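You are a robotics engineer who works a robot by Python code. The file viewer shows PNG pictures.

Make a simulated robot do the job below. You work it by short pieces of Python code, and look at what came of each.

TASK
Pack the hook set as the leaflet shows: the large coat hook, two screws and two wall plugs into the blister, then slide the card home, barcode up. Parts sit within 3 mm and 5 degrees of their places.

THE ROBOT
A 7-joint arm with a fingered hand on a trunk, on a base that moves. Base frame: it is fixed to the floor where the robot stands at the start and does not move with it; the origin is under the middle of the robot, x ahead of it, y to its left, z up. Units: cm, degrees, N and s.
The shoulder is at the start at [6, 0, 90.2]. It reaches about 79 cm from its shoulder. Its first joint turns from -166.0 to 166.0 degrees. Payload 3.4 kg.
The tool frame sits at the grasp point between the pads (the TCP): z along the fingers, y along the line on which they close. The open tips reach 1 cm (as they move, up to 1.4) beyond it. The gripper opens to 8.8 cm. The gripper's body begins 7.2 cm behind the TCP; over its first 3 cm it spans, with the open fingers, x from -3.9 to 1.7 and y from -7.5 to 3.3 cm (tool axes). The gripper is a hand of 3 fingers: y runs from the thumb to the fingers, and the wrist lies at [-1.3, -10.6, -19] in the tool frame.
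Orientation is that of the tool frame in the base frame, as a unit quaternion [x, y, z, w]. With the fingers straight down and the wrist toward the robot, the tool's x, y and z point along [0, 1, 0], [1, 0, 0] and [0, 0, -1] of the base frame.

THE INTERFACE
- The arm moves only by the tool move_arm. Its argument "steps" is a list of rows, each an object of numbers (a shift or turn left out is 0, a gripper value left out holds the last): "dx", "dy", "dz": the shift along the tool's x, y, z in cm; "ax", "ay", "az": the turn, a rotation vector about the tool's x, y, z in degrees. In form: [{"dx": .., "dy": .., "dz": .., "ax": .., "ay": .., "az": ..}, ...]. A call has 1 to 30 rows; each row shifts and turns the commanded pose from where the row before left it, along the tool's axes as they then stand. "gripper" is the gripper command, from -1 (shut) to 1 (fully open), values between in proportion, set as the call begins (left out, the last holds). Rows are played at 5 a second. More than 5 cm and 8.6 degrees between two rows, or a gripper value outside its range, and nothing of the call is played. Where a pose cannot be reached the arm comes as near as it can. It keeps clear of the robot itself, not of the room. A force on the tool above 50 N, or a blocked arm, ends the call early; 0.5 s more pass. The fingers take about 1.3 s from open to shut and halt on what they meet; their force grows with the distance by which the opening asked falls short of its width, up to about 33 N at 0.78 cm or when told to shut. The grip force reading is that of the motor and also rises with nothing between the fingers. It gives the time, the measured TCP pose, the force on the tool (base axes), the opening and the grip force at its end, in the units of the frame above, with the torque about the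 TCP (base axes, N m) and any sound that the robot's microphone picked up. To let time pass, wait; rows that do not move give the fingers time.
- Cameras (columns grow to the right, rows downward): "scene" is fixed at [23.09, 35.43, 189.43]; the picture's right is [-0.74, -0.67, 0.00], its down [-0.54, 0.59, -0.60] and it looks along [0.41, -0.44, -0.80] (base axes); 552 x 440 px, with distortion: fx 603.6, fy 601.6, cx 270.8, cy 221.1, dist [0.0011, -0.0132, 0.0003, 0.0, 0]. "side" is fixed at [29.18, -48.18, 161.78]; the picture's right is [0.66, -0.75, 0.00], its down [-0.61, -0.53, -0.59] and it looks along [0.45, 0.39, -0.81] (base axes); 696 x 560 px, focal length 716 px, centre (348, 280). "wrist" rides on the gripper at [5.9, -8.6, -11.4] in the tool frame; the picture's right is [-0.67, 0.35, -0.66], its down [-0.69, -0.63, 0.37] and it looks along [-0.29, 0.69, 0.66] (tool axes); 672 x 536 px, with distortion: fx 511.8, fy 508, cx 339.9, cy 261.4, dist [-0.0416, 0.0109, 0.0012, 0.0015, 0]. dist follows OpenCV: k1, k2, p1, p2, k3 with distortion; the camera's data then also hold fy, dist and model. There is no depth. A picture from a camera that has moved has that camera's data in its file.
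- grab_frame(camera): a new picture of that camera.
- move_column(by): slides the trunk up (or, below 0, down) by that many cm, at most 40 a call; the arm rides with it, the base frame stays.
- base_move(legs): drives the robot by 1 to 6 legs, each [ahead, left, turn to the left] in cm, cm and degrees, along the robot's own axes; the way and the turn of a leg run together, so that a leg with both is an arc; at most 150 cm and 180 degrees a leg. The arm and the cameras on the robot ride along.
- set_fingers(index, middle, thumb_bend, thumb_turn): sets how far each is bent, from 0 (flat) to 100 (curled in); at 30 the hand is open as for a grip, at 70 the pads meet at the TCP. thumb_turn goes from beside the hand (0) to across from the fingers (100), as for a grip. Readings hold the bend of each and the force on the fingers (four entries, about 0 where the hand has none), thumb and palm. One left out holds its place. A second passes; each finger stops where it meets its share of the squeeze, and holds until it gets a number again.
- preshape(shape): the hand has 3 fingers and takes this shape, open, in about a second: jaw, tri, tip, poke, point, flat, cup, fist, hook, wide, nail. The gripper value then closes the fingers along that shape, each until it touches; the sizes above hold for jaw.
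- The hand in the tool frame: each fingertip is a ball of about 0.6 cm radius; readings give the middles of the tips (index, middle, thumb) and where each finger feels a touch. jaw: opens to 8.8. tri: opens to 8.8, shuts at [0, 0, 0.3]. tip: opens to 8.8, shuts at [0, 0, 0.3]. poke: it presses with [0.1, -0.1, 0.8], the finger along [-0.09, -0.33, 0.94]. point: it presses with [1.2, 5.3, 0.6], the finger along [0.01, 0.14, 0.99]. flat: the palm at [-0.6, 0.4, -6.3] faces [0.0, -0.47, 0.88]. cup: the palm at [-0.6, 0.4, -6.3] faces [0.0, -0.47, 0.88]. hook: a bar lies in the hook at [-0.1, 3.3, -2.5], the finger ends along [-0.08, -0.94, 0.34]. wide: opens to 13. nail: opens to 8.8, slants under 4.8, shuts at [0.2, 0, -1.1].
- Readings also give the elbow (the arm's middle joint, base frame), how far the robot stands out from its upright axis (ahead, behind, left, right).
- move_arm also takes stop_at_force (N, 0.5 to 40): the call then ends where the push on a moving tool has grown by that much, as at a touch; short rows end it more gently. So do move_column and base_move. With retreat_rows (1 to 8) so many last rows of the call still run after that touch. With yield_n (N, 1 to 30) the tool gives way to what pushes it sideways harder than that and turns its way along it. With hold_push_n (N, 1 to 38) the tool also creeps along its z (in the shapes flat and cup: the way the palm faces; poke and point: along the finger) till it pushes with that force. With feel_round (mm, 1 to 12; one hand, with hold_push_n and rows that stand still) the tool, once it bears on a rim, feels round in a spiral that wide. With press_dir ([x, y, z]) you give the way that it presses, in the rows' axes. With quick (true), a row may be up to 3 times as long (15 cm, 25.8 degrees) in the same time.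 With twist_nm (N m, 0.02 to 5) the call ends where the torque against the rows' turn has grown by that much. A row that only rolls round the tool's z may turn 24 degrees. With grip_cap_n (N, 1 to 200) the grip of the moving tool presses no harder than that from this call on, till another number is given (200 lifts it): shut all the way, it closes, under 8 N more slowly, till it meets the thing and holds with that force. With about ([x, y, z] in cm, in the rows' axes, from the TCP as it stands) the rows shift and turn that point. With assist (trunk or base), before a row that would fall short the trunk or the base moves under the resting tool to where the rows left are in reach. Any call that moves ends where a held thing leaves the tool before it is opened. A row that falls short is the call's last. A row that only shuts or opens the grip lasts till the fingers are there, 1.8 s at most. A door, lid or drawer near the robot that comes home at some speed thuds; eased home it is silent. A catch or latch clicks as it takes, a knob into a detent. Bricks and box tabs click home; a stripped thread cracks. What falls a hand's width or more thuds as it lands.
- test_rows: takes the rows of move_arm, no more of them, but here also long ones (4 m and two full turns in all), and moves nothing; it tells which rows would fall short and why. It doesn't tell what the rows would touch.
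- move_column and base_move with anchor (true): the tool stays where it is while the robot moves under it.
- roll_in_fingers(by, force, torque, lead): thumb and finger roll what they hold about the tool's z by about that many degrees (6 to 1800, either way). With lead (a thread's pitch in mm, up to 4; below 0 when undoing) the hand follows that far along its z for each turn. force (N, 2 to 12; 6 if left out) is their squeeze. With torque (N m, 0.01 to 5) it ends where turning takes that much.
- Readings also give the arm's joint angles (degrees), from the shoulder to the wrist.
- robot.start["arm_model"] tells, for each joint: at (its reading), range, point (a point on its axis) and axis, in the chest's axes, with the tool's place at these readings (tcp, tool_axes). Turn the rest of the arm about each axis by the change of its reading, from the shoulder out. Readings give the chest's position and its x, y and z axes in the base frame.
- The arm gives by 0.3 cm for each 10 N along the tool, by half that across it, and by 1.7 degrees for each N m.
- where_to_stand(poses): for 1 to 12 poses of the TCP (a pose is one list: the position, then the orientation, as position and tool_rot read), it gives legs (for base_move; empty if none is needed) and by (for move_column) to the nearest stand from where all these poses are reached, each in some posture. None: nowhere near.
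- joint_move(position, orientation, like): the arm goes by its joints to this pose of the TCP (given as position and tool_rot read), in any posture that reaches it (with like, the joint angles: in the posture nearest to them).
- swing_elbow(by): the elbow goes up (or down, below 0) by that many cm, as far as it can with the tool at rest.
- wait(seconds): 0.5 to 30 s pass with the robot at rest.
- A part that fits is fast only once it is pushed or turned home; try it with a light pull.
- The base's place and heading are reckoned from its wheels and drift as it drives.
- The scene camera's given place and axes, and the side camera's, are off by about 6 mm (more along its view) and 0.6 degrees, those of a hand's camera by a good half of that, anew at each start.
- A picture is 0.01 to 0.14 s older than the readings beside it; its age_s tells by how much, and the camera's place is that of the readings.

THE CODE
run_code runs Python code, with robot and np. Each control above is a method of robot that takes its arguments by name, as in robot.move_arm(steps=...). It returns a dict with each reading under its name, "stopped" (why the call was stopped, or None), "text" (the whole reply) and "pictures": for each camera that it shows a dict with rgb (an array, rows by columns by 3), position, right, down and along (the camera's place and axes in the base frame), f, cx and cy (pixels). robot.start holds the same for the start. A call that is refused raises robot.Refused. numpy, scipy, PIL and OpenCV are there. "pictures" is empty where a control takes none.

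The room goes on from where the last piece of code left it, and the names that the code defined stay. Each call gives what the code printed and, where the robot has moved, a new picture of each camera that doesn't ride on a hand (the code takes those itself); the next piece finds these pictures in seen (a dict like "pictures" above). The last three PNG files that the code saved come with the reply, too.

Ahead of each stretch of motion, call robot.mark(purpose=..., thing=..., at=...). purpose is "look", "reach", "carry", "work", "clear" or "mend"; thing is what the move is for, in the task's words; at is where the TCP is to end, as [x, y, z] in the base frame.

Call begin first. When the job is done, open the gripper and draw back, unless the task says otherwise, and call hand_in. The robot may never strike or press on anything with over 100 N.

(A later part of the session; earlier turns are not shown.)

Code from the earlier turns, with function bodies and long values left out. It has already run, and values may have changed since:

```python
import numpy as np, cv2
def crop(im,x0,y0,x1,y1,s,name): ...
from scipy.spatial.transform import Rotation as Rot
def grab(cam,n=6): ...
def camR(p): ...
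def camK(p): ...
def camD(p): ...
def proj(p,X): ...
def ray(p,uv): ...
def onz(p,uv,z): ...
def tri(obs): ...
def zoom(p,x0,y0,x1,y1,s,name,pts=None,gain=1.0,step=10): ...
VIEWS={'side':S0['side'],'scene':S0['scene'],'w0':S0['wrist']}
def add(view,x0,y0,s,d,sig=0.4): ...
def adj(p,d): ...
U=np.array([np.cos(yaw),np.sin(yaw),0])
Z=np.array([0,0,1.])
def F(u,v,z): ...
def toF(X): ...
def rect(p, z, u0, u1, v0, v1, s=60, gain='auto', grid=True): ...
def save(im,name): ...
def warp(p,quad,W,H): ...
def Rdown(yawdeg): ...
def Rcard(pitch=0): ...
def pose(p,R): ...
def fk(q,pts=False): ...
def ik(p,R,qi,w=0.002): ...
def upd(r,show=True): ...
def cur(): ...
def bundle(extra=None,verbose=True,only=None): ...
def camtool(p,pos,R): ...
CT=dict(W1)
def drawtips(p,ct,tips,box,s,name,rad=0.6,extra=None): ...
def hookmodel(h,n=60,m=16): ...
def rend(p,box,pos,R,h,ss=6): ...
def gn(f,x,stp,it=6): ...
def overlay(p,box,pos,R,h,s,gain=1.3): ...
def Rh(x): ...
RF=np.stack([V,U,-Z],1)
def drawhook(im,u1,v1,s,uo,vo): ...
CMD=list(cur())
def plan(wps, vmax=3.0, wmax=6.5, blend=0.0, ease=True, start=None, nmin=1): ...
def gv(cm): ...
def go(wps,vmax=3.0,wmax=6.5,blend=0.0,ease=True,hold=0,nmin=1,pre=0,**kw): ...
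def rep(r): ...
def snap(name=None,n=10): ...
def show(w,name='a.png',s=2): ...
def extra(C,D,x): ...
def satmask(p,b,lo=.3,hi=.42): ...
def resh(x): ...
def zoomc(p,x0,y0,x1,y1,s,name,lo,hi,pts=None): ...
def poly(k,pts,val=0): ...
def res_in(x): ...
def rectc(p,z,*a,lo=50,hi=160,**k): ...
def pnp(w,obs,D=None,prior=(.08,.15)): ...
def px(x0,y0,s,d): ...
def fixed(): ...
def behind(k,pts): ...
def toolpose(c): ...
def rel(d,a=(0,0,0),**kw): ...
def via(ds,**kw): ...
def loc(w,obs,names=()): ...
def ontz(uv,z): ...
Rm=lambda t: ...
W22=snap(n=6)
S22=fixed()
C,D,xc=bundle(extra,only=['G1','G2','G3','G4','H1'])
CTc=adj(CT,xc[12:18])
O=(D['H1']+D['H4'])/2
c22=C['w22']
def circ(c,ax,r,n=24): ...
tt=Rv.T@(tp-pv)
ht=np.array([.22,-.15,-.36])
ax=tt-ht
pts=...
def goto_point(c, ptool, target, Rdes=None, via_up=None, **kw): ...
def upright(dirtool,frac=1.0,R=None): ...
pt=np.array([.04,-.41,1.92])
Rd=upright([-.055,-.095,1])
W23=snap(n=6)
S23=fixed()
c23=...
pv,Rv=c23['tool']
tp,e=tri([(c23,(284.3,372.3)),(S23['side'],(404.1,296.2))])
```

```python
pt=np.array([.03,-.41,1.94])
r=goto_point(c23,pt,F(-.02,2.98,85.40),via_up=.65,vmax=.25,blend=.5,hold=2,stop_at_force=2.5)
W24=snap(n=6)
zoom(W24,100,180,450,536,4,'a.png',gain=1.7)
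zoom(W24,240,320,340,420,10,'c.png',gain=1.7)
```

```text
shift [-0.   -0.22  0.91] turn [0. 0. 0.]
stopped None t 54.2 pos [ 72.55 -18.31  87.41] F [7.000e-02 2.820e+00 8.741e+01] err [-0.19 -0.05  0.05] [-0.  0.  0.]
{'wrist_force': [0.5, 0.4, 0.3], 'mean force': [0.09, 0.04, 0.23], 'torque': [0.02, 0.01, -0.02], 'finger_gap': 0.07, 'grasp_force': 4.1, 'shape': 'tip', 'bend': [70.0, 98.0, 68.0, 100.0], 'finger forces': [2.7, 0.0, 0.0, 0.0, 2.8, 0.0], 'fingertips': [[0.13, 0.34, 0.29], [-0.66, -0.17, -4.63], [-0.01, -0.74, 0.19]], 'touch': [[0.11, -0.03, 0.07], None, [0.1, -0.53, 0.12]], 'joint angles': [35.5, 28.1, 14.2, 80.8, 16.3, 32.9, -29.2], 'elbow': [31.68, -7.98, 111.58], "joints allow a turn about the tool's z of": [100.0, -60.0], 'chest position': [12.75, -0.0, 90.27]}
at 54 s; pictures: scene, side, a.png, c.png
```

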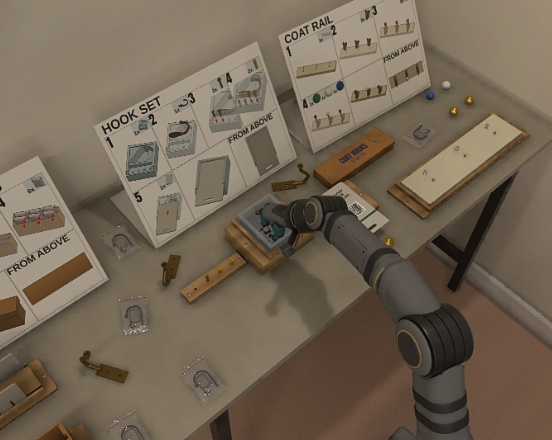

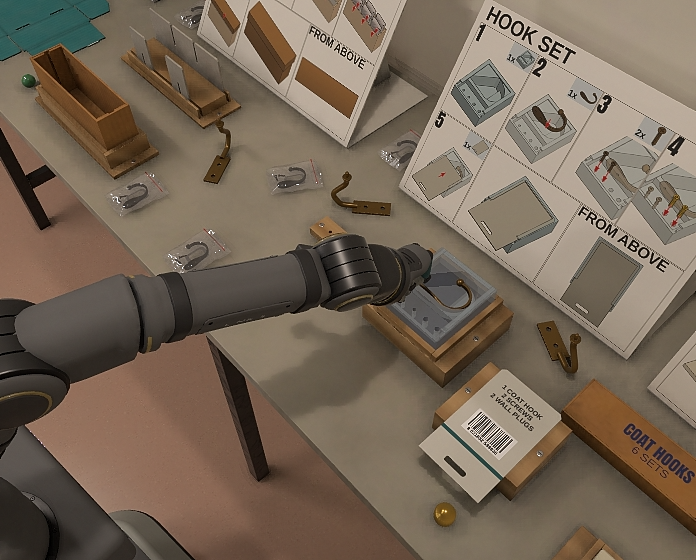

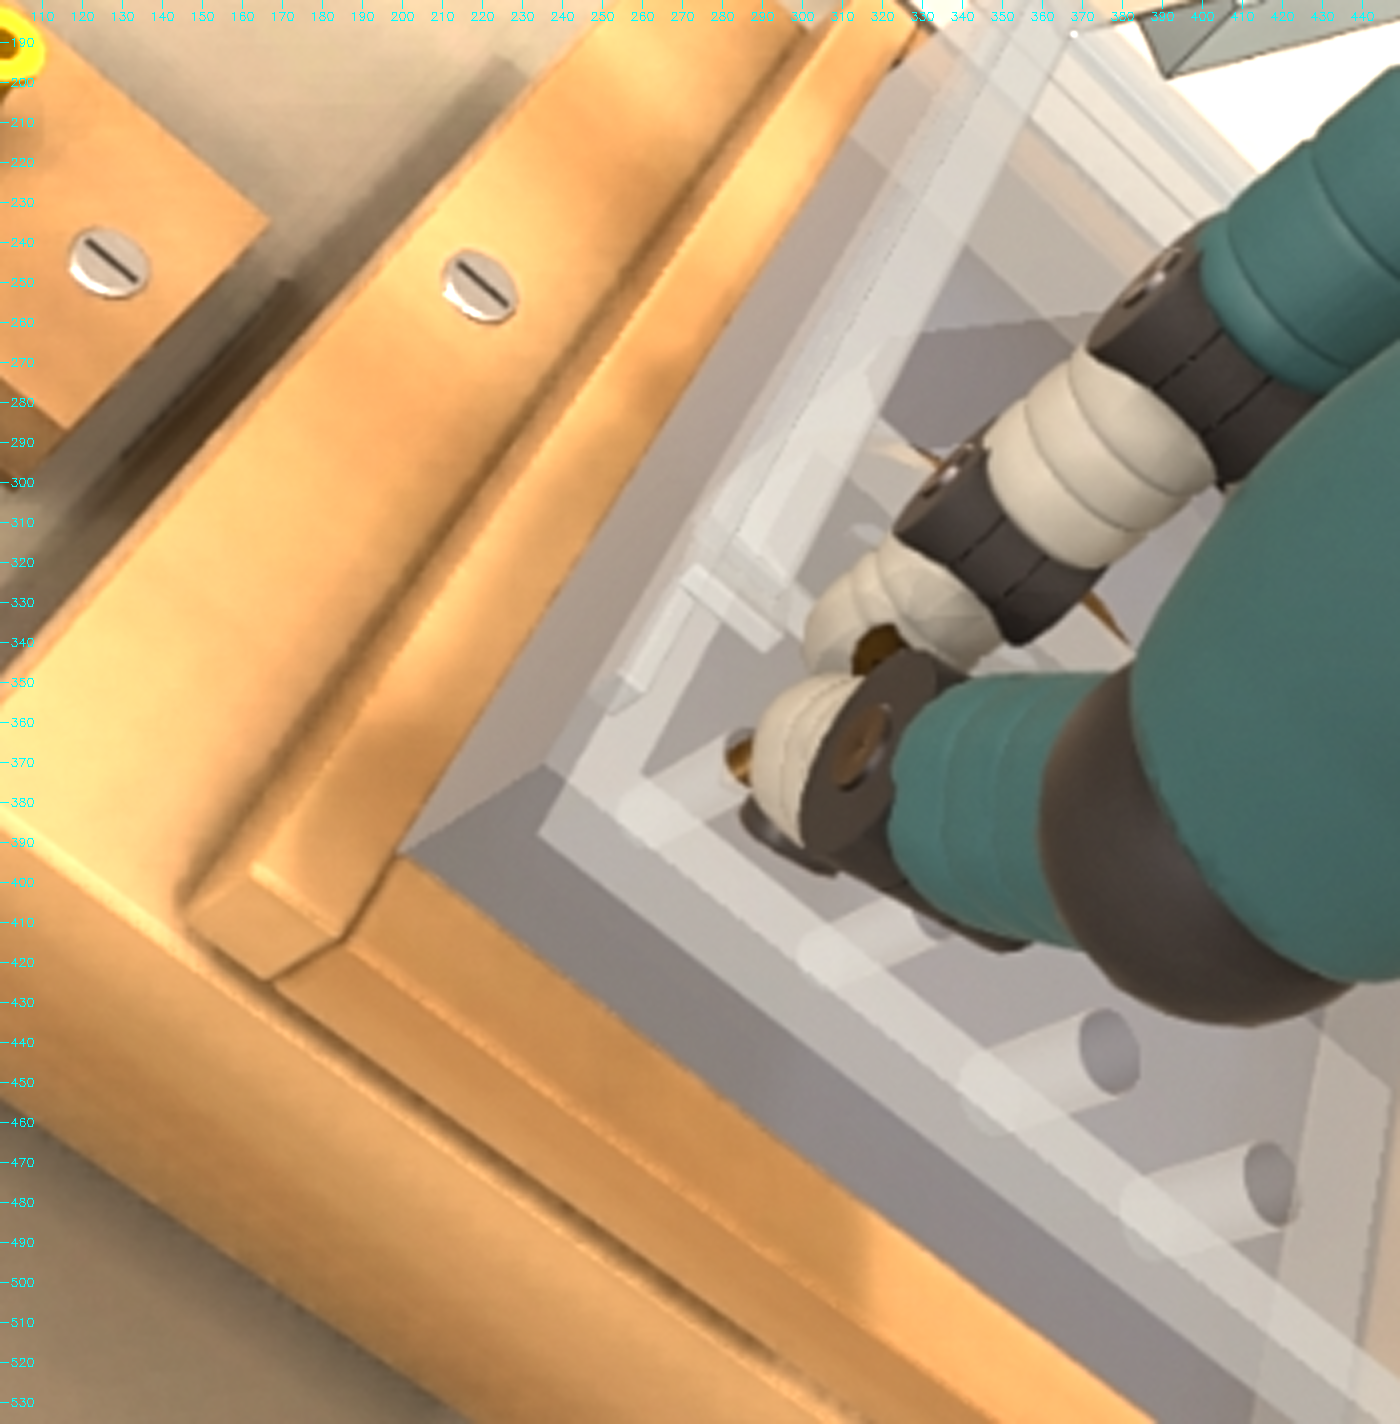

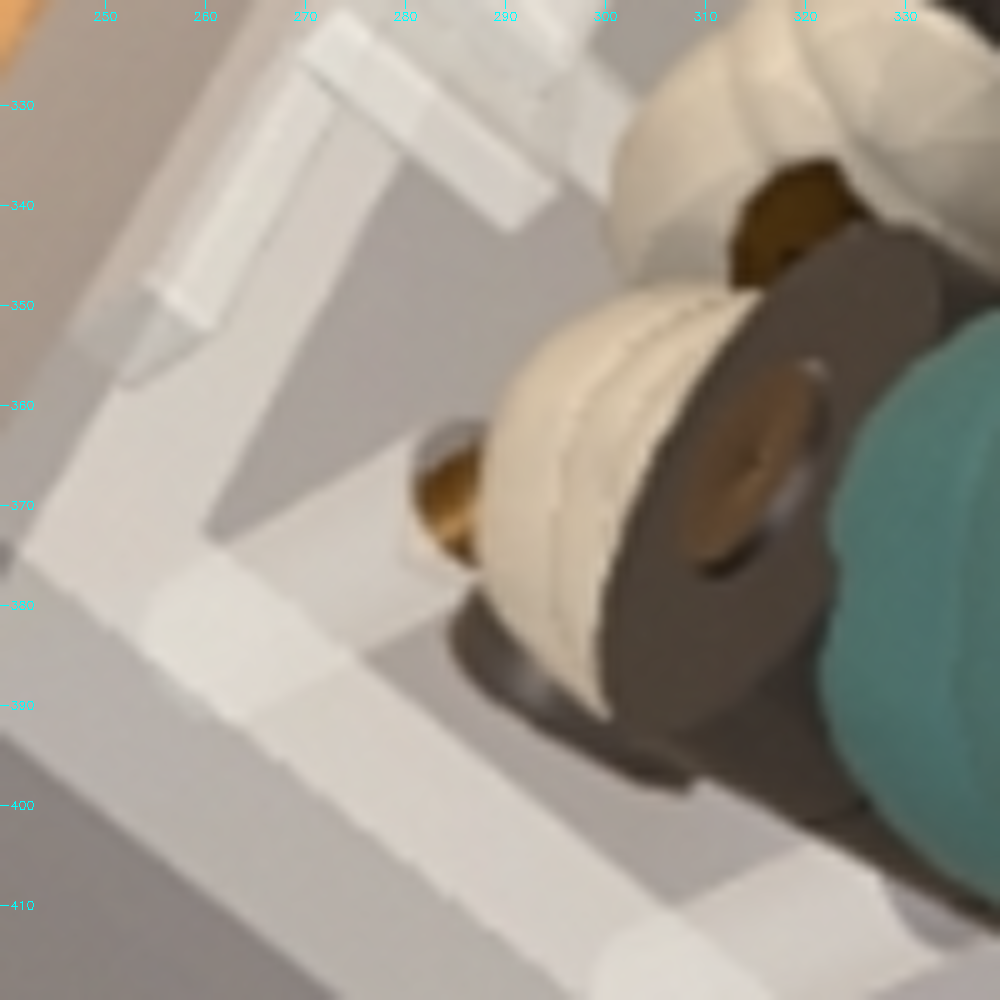

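```python
c24=loc(W24,px(100,180,4,dict(hB=(112,260),bL=(482,284),hfr=(271,221),hnr=(66,428),G3=(1110,1051),G4=(1270,1184))),['G1'])
pv,Rv=c24['tool']
print('point',toF(pv+Rv@pt).round(2))
for t in([.13,.34,.29],[0,-.74,.19],[.03,1.0,.33],[0,-1.05,.27]): print(toF(pv+Rv@np.array(t)).round(2))
save(np.hstack([rectc(c,87.15,-3,4,-5.5,5.5,s=70) for c in (c24,C['w22'])]),'a.png')
```

```text
pnp [ 0.08 -0.11  0.02 -0.04 -0.07  0.19] [-0.6  0.4  0.   0.2  0.2 -0.   0.1 -0.4 -0.3 -0.2  0.7  0. ]
vision tool [ 0.14  2.84 87.45] [-5.62  3.01 -0.17] read [7.000e-02 2.820e+00 8.741e+01]
   G1 [ 0.06 -0.3   1.58]
point [-7.000e-02  2.970e+00  8.548e+01]
[ 0.51  2.98 87.2 ]
[-0.57  2.85 87.19]
[ 1.17  2.89 87.22]
[-0.88  2.85 87.08]
at 54 s; pictures: a.png
```

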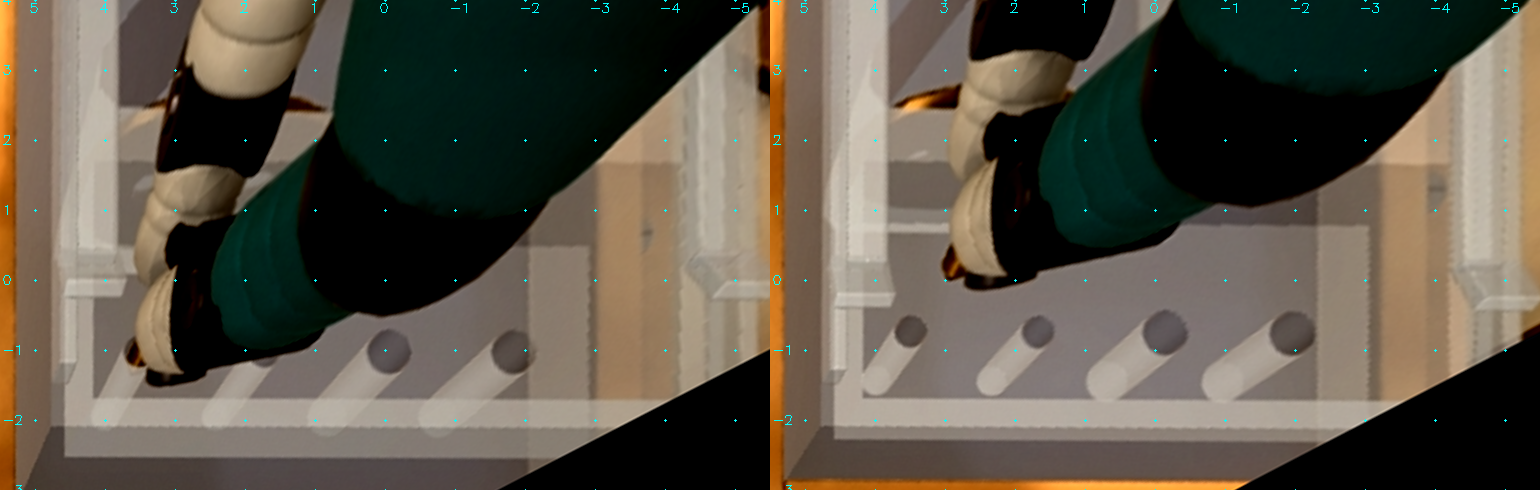

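```python
robot.mark(purpose='clear',thing='first screw',at=[float(a) for a in cur()[0]+[0,0,3]])
r=rel((0,-.05,0),gripper=gv(.85),hold=2)
W25=snap(n=6)
zoom(W25,220,300,380,440,7,'c.png',gain=1.7)
```

```text
stopped None t 56.2 pos [ 72.57 -18.31  87.42] F [8.000e-02 2.820e+00 8.742e+01] err [ 0.07 -0.01  0.01] [0. 0. 0.]
{'wrist_force': [1.7, -1.2, 1.2], 'mean force': [1.27, -0.15, 0.27], 'torque': [-0.01, 0.04, 0.01], 'finger_gap': 0.84, 'grasp_force': 0.0, 'shape': 'tip', 'bend': [69.0, 98.0, 65.0, 100.0], 'finger forces': [0.0, 0.0, 0.0, 0.0, 1.8, 0.1], 'fingertips': [[0.07, 0.61, 0.3], [-0.66, -0.17, -4.63], [0.04, -1.04, 0.19]], 'touch': [None, None, [-0.01, -1.73, 0.29]], 'joint angles': [35.4, 28.1, 14.2, 80.8, 16.3, 32.9, -29.1], 'elbow': [31.68, -7.98, 111.58], "joints allow a turn about the tool's z of": [100.0, -60.0], 'chest position': [12.76, -0.01, 90.28]}
at 56 s; pictures: scene, side, c.png
```

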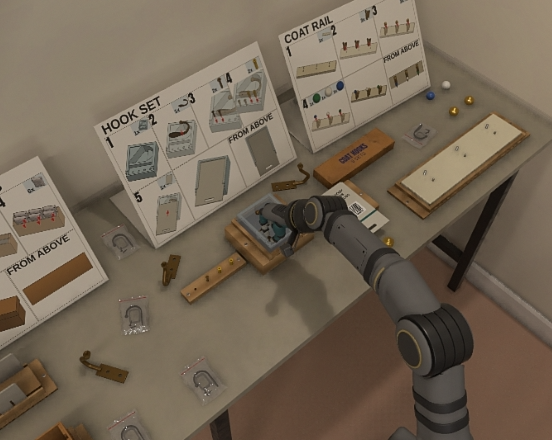

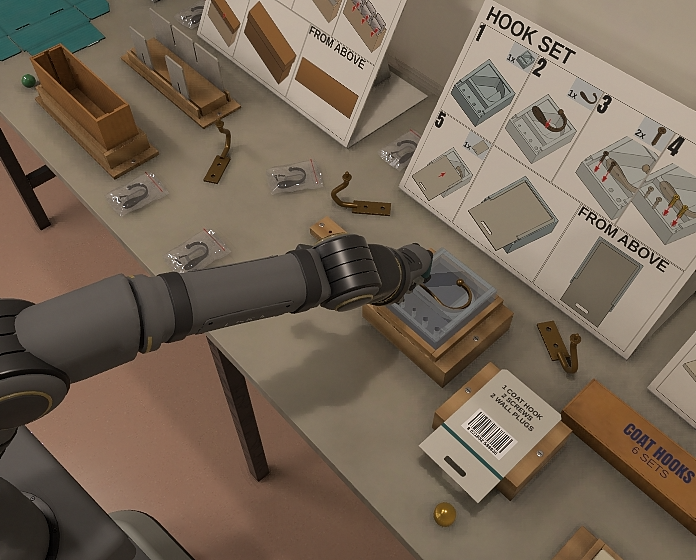

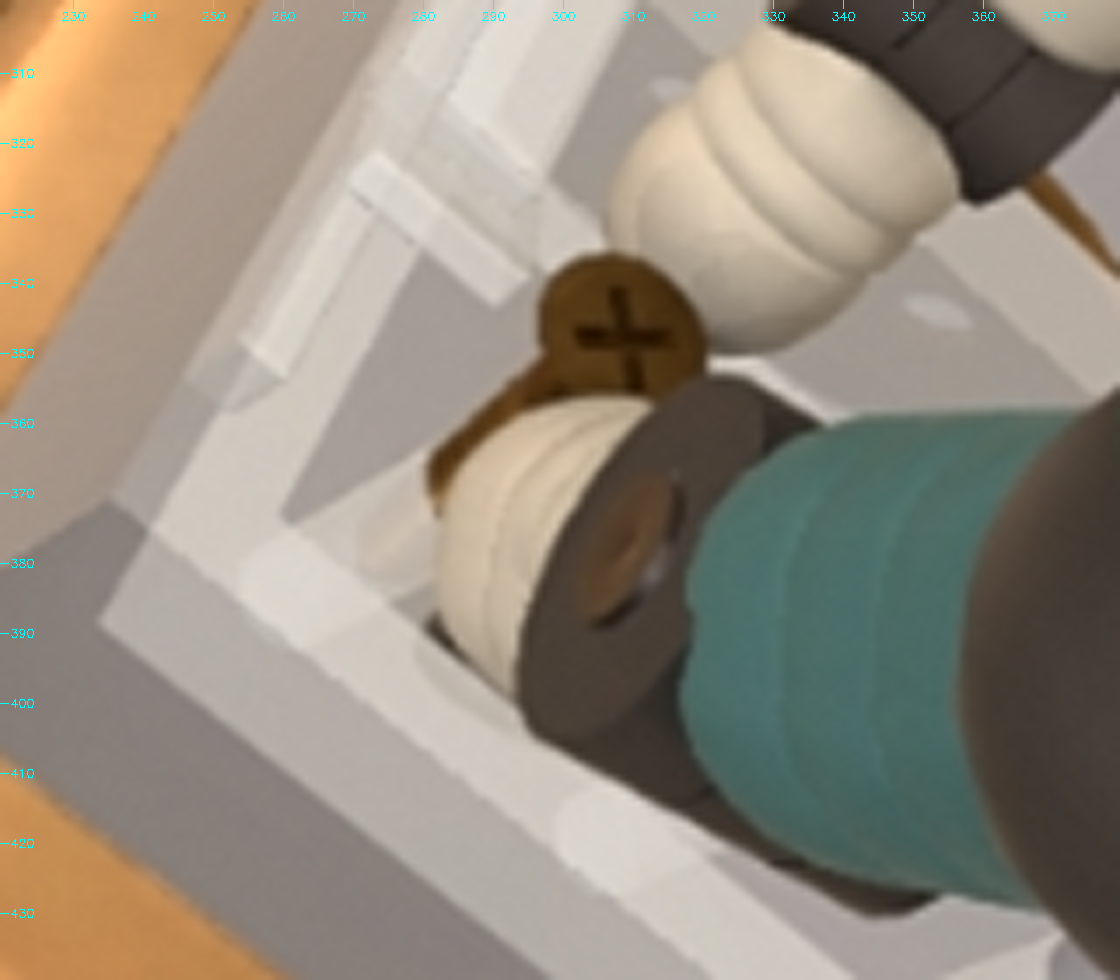

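```python
r=via([(-.55,.1,.03),(-.7,.12,-.3),(-.7,.1,-1.6)],vmax=.35,blend=.5)
W26=snap(n=6); S26=fixed()
zoom(W26,170,290,380,480,6,'c.png',gain=1.7)
zoom(S26['side'],375,265,445,335,14,'b.png',gain=1.6)
```

```text
stopped None t 58.2 pos [ 72.49 -19.02  88.86] F [8.000e-02 2.100e+00 8.886e+01] err [ 0.05  0.07 -0.12] [0. 0. 0.]
{'wrist_force': [-1.1, -0.1, 0.2], 'torque': [0.02, 0.01, 0.04], 'finger_gap': 1.11, 'grasp_force': 0.1, 'shape': 'tip', 'bend': [66.0, 94.0, 65.0, 100.0], 'finger forces': [0.1, 0.1, 0.0, 0.0, 0.0, 0.2], 'fingertips': [[-0.03, 0.96, 0.33], [-0.69, -0.15, -4.18], [0.04, -1.04, 0.19]], 'joint angles': [36.0, 27.9, 14.0, 78.3, 16.2, 35.8, -29.1], 'elbow': [31.57, -8.08, 111.82], "joints allow a turn about the tool's z of": [100.0, -50.0], 'chest position': [12.75, -0.0, 90.27]}
at 58 s; pictures: scene, side, c.png, b.png
```

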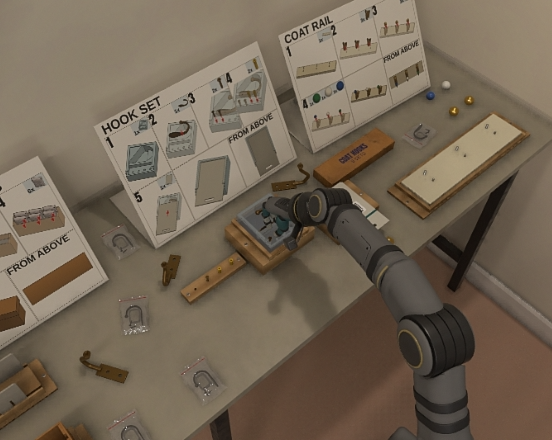

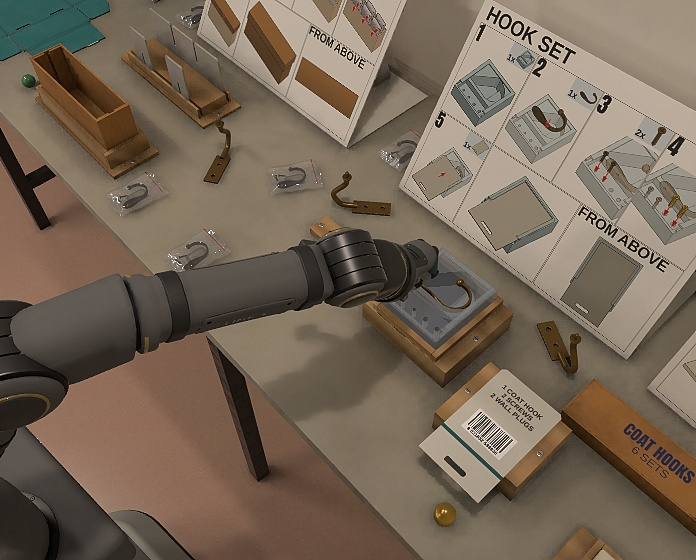

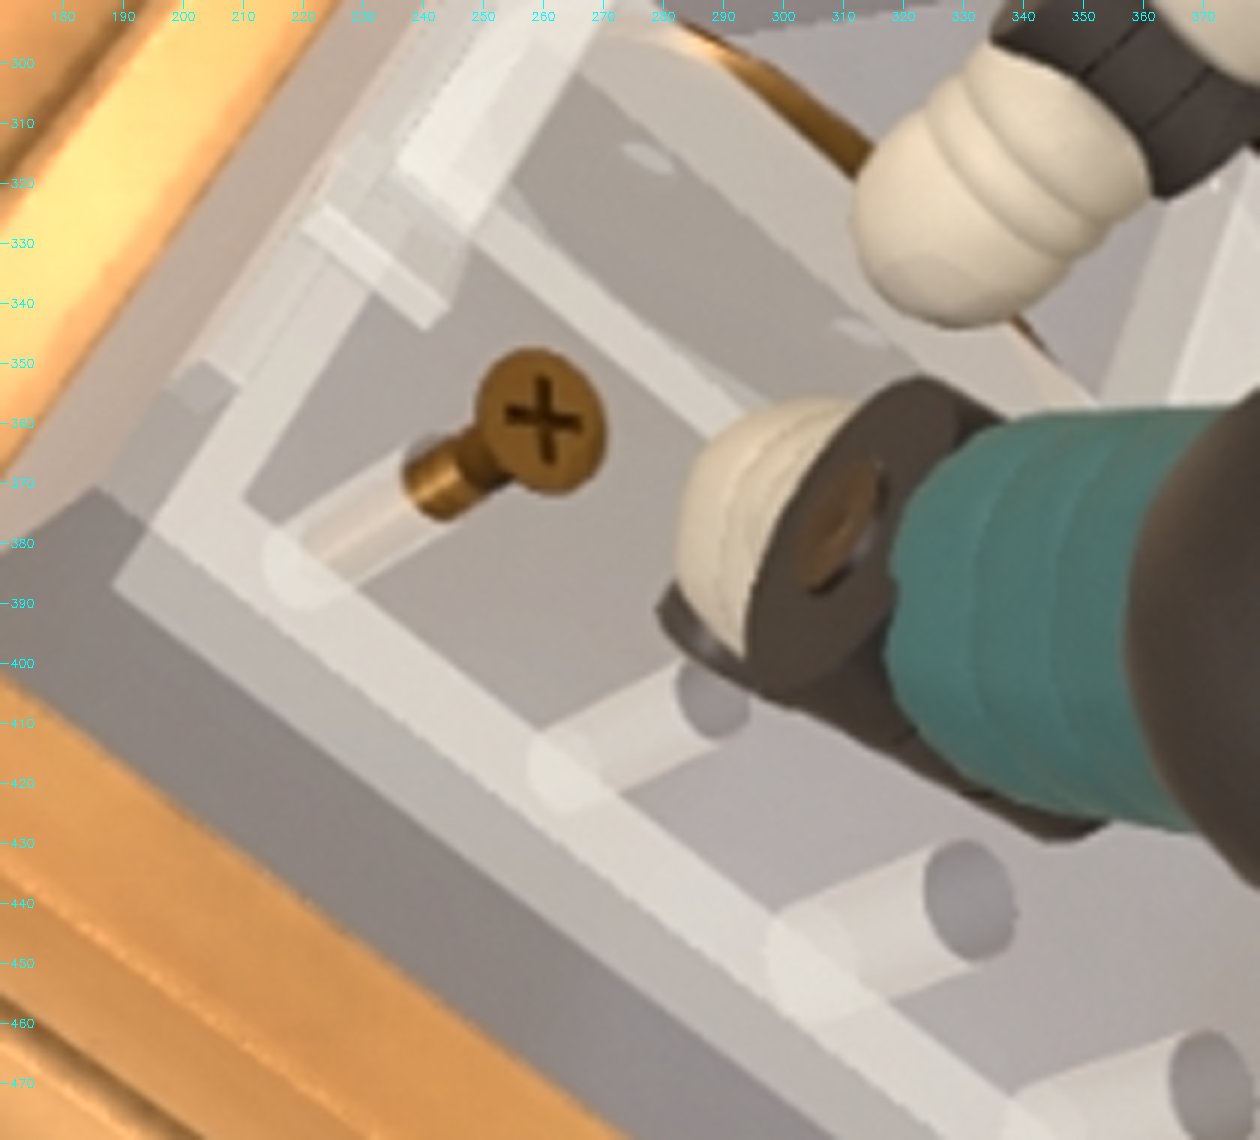

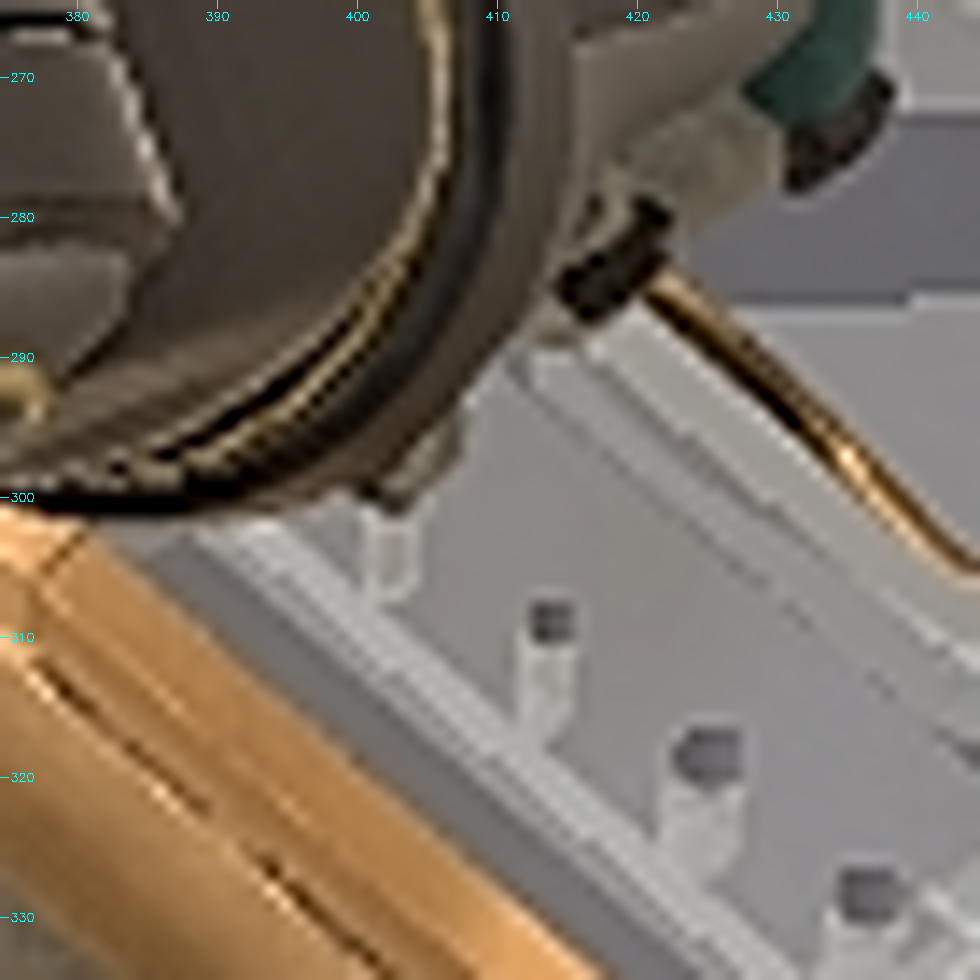

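```python
CMD[:]=cur(); p0,R0_=cur()
hov=D['s2']+[0,0,1.15]+U*.15
robot.mark(purpose='reach',thing='second screw',at=[float(a) for a in D['s2']-Z*.35])
r=go([(F(.6,4,90.3),RF),(F(2.6,13,89),RF),(hov+Z*1.5,RF),(hov,RF)],vmax=2.2,wmax=4,blend=1.3,hold=2,gripper=gv(1.8))
W27=snap(); S27=fixed()
zoom(W27,130,200,510,536,3.5,'a.png',gain=1.5)
zoom(W27,250,300,370,420,8,'b.png',gain=1.7)
zoom(S27['side'],375,265,445,335,14,'c.png',gain=1.6)
```

```text
stopped None t 61.6 pos [77.17 -3.89 84.29] F [ 3.18 17.64 84.29] err [-0.05  0.08  0.16] [-0.02 -0.32  0.06]
{'wrist_force': [-0.7, -0.9, -0.1], 'mean force': [0.04, 0.16, -0.08], 'torque': [0.02, 0.02, 0.04], 'finger_gap': 2.04, 'grasp_force': 0.1, 'shape': 'tip', 'bend': [61.0, 93.0, 61.0, 100.0], 'finger forces': [0.1, 0.0, 0.1, 0.1, 0.1, 0.1], 'fingertips': [[0.04, 1.44, 0.34], [-0.72, -0.31, -3.84], [-0.02, -1.62, 0.23]], 'joint angles': [7.3, 33.8, 3.3, 75.0, -3.6, 34.0, 2.9], 'elbow': [36.15, -2.14, 109.79], "joints allow a turn about the tool's z of": [70.0, -60.0], 'chest position': [12.76, 0.02, 90.27]}
at 62 s; pictures: scene, side, a.png, b.png, c.png
```

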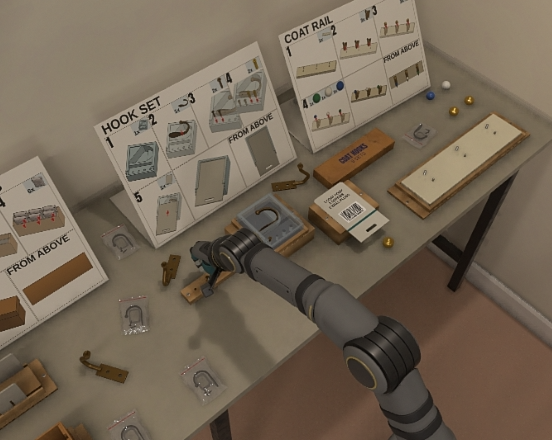

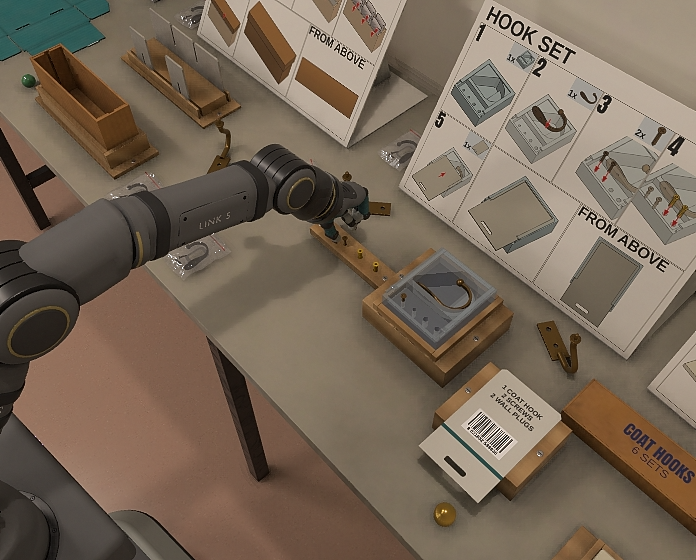

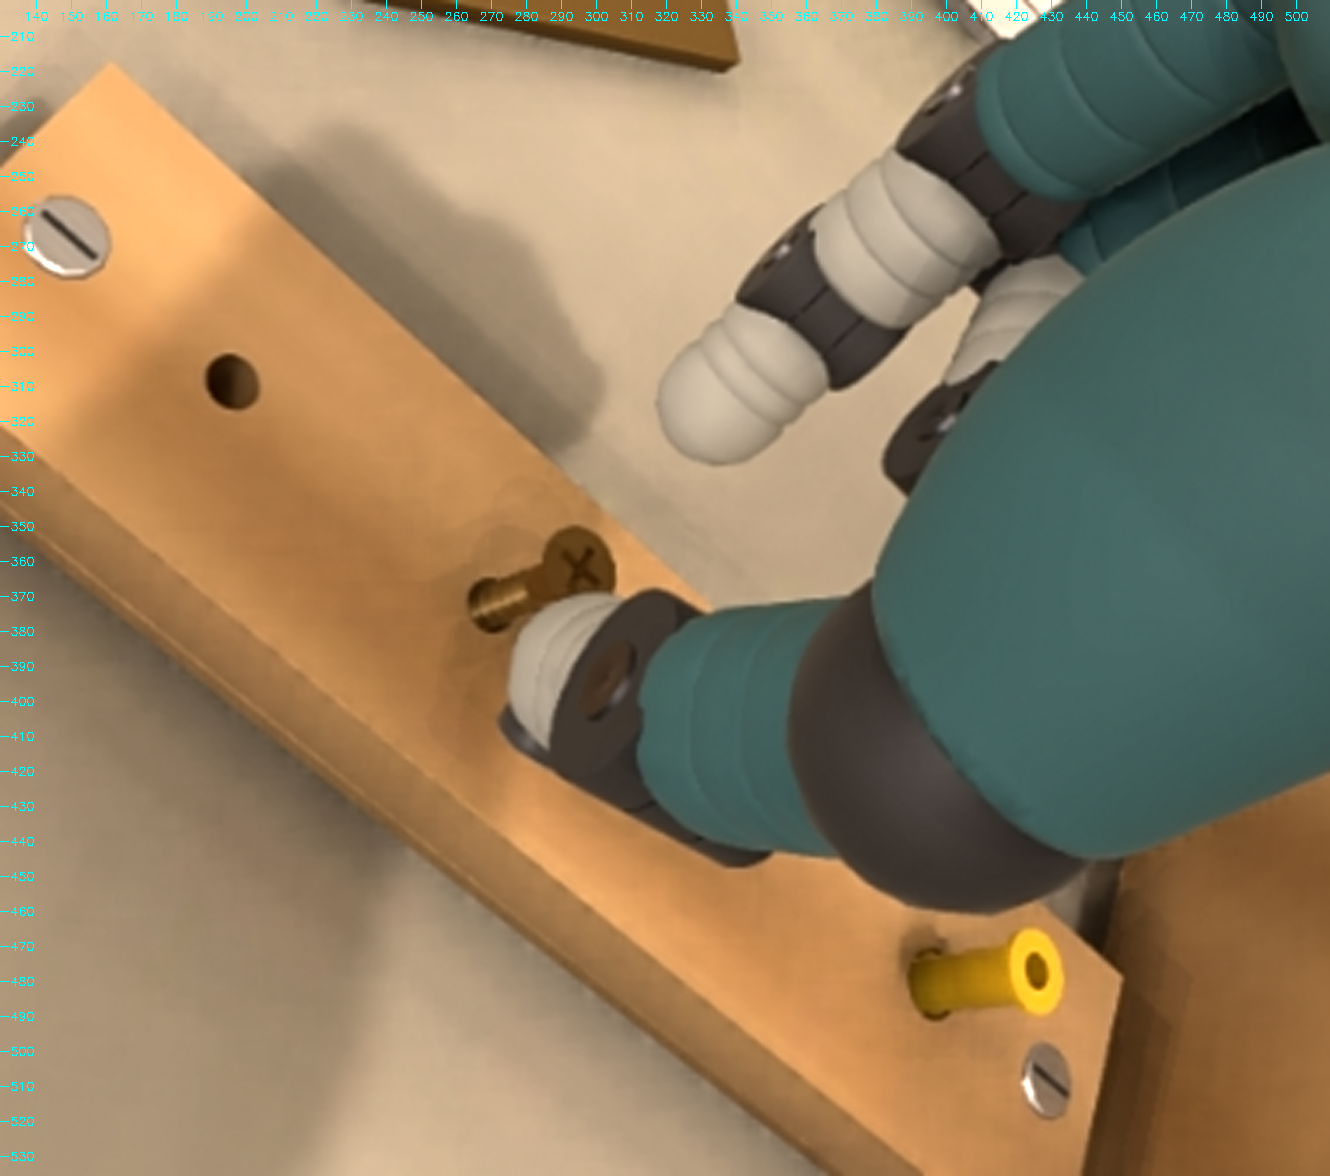

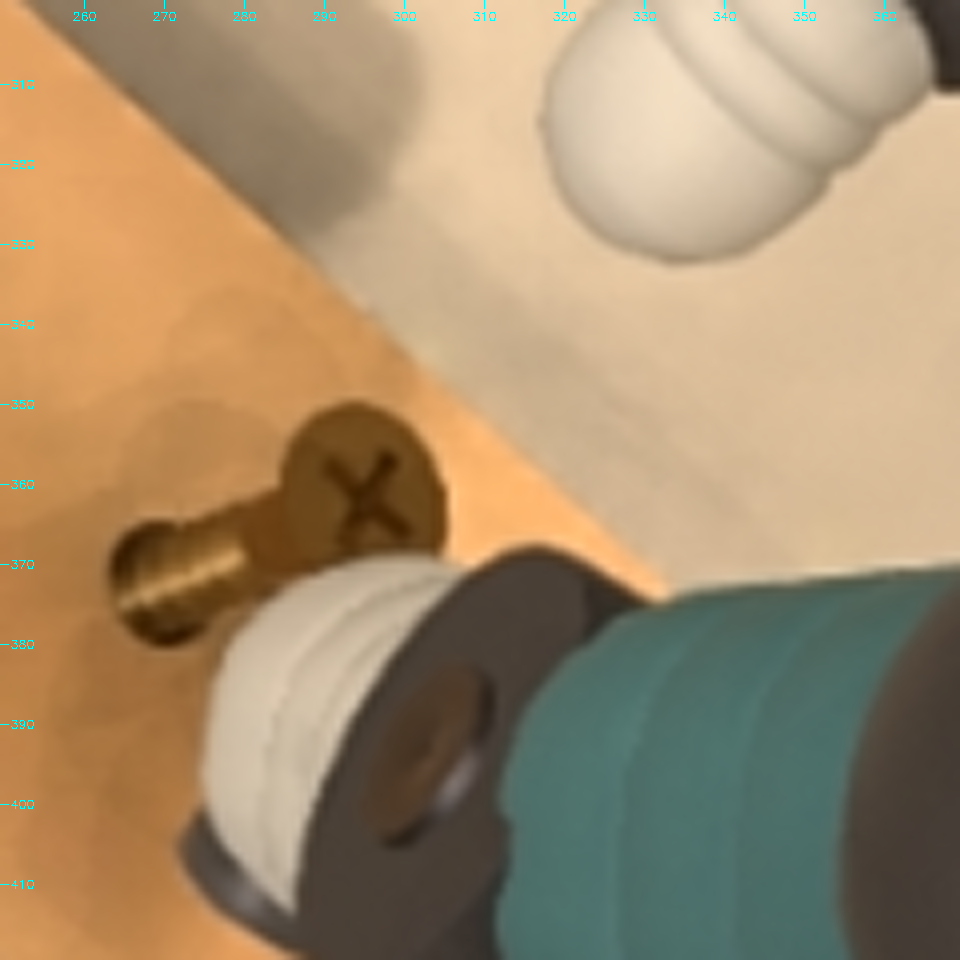

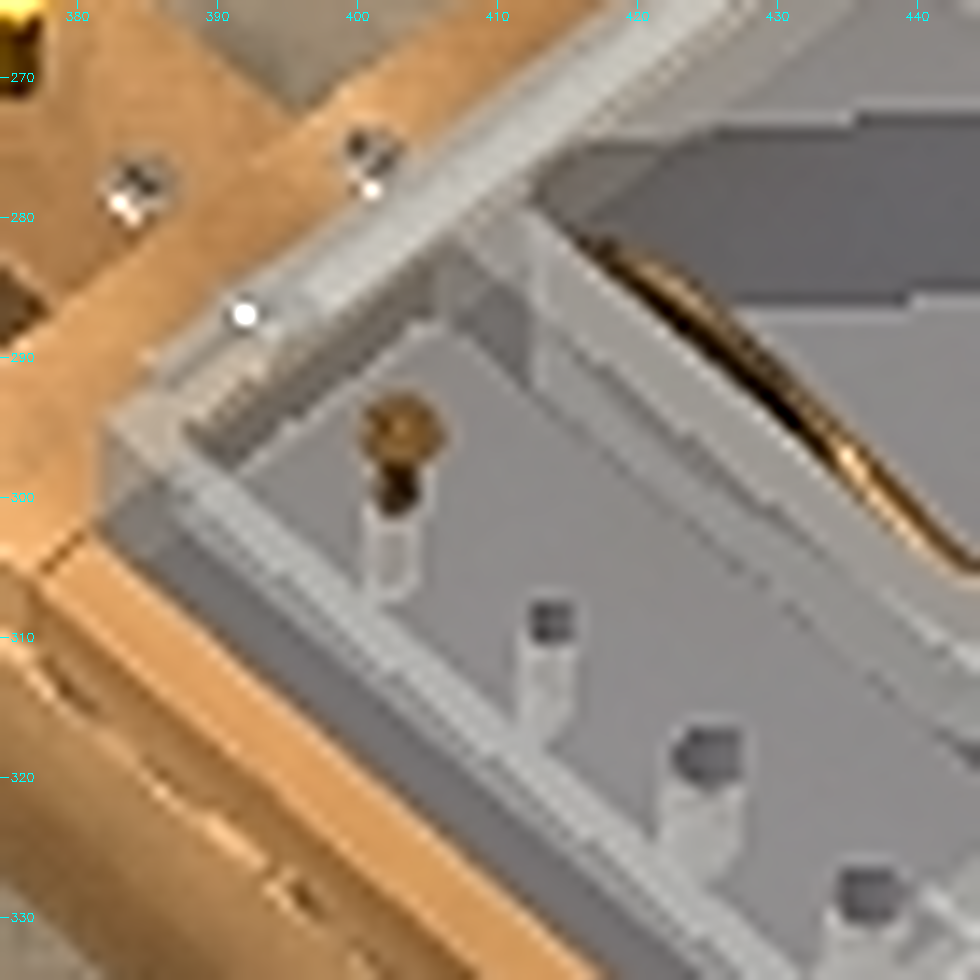

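```python
c26=loc(W26,px(170,290,6,dict(G3=(970,900),G4=(1213,1091),G2=(713,690))))
S27['side'].update({a:C['side'][a] for a in('position','right','down','along')})
h1,e=tri([(c26,px(170,290,6,dict(a=(542,420)))['a']),(S27['side'],px(375,265,14,dict(a=(403,432)))['a'])]); print('screw1 head',toF(h1).round(2),e)
ob=px(130,200,3.5,dict(hA=(69,235),hfl=(112,61),q1=(232,381),p2=(1037,971),hB=(1050,1080),hfr=(1124,977))); ob.update(px(250,300,8,dict(s2=(365,500))))
c27=loc(W27,ob,['s2'])
r=goto_point(c27,np.array([.05,-.13,-.30]),D['s2'],RF,via_up=1.0,vmax=.6,blend=.5,hold=2)
W28=snap()
zoom(W28,150,190,550,536,3.5,'a.png',gain=1.5)
zoom(W28,260,300,380,420,8,'b.png',gain=1.7)
```

```text
pnp [ 0.01 -0.03 -0.01 -0.04 -0.01  0.04] [-0.1 -0.4  0.2  0.1 -0.1  0.2]
vision tool [ 0.14  2.03 88.89] [-5.67  3.01 -0.13] read [8.000e-02 2.100e+00 8.886e+01]
screw1 head [-4.000e-02  2.950e+00  8.686e+01] [array([ 0.2, -0.3]), array([-0. ,  0.1])]
pnp [ 0.04 -0.04  0.01 -0.08  0.02 -0.03] [-0.3 -0.  -0.  -0.1  0.2  0.3  0.3  0.2 -1.4 -0.7  0.   0.3  0.2 -0.3]
vision tool [ 3.17 17.51 84.3 ] [-0.32  0.17 -0.02] read [ 3.18 17.64 84.29]
   s2 [ 0.04 -0.08  1.32]
shift [-0.01  0.04  1.62] turn [ 0.3 -0.2  0. ]
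stopped None t 62.8 pos [77.31 -4.01 82.62] F [ 3.33 17.53 82.62] err [ 0.09 -0.11 -0.05] [-0.08  0.08  0.02]
{'wrist_force': [-0.2, 0.2, 0.1], 'mean force': [0.21, 0.63, 0.04], 'torque': [-0.01, 0.0, 0.04], 'finger_gap': 2.04, 'grasp_force': 0.1, 'shape': 'tip', 'bend': [61.0, 93.0, 61.0, 100.0], 'finger forces': [0.0, 0.0, 0.0, 0.1, 0.0, 0.0], 'fingertips': [[0.04, 1.44, 0.34], [-0.72, -0.31, -3.84], [-0.02, -1.62, 0.23]], 'joint angles': [6.9, 35.4, 2.8, 75.4, -4.1, 32.3, 3.3], 'elbow': [36.56, -1.74, 109.6], "joints allow a turn about the tool's z of": [70.0, -60.0], 'chest position': [12.77, 0.02, 90.27]}
at 63 s; pictures: scene, side, a.png, b.png
```

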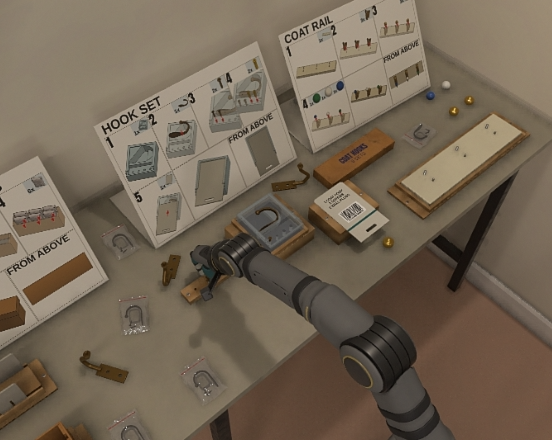

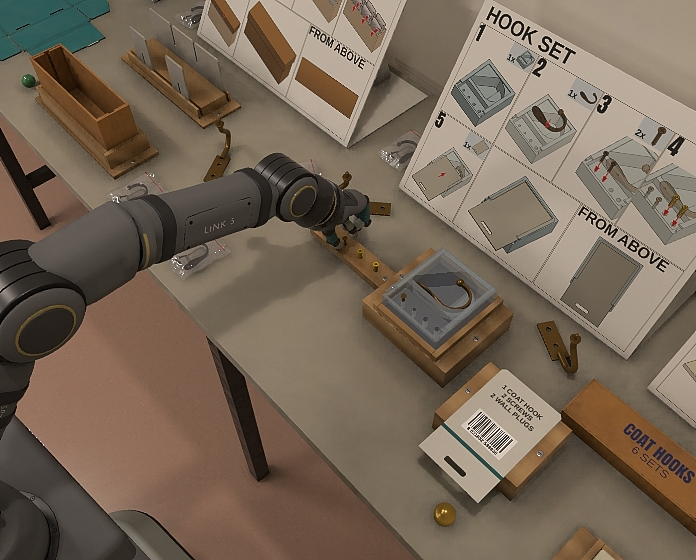

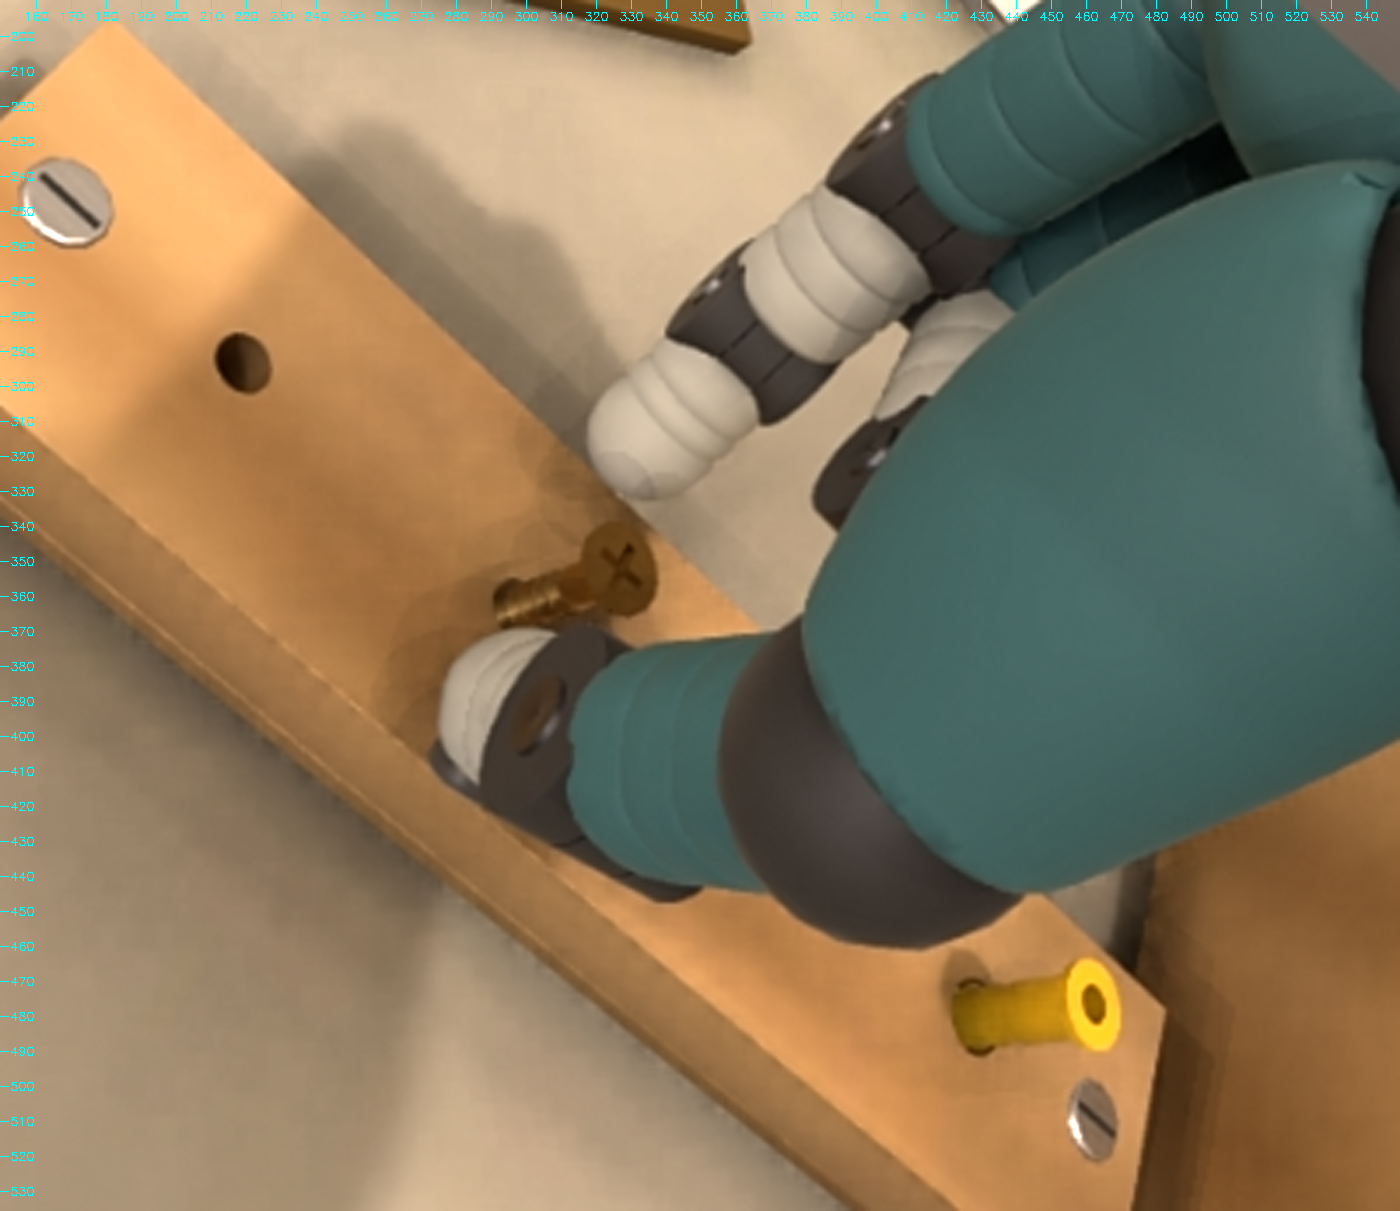

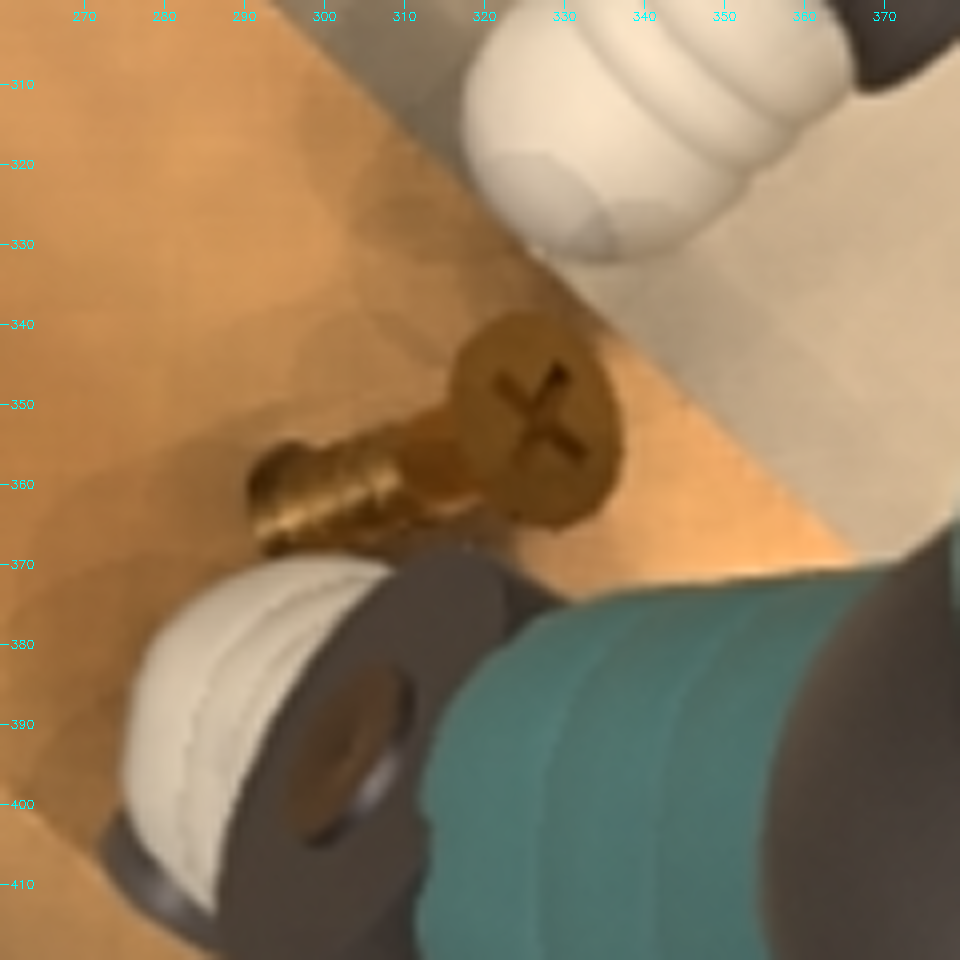

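```python
ob=px(150,190,3.5,dict(hA=(69,200),q1=(243,363),p2=(1094,1004),hfr=(1167,1011))); ob.update(px(260,300,8,dict(s2=(538,418))))
c28=loc(W28,ob,['s2'])
```

```text
pnp [ 0.05 -0.06  0.07 -0.1   0.01  0.05] [-0.2  0.1  0.3  0.1  0.2  0.2 -0.3 -0.1 -0.  -0.3]
vision tool [ 3.33 17.48 82.66] [ 0.06 -0.21 -0.04] read [ 3.33 17.53 82.62]
   s2 [ 0.08 -0.24 -0.33]
at 63 s; pictures: none, as the robot has not moved
```

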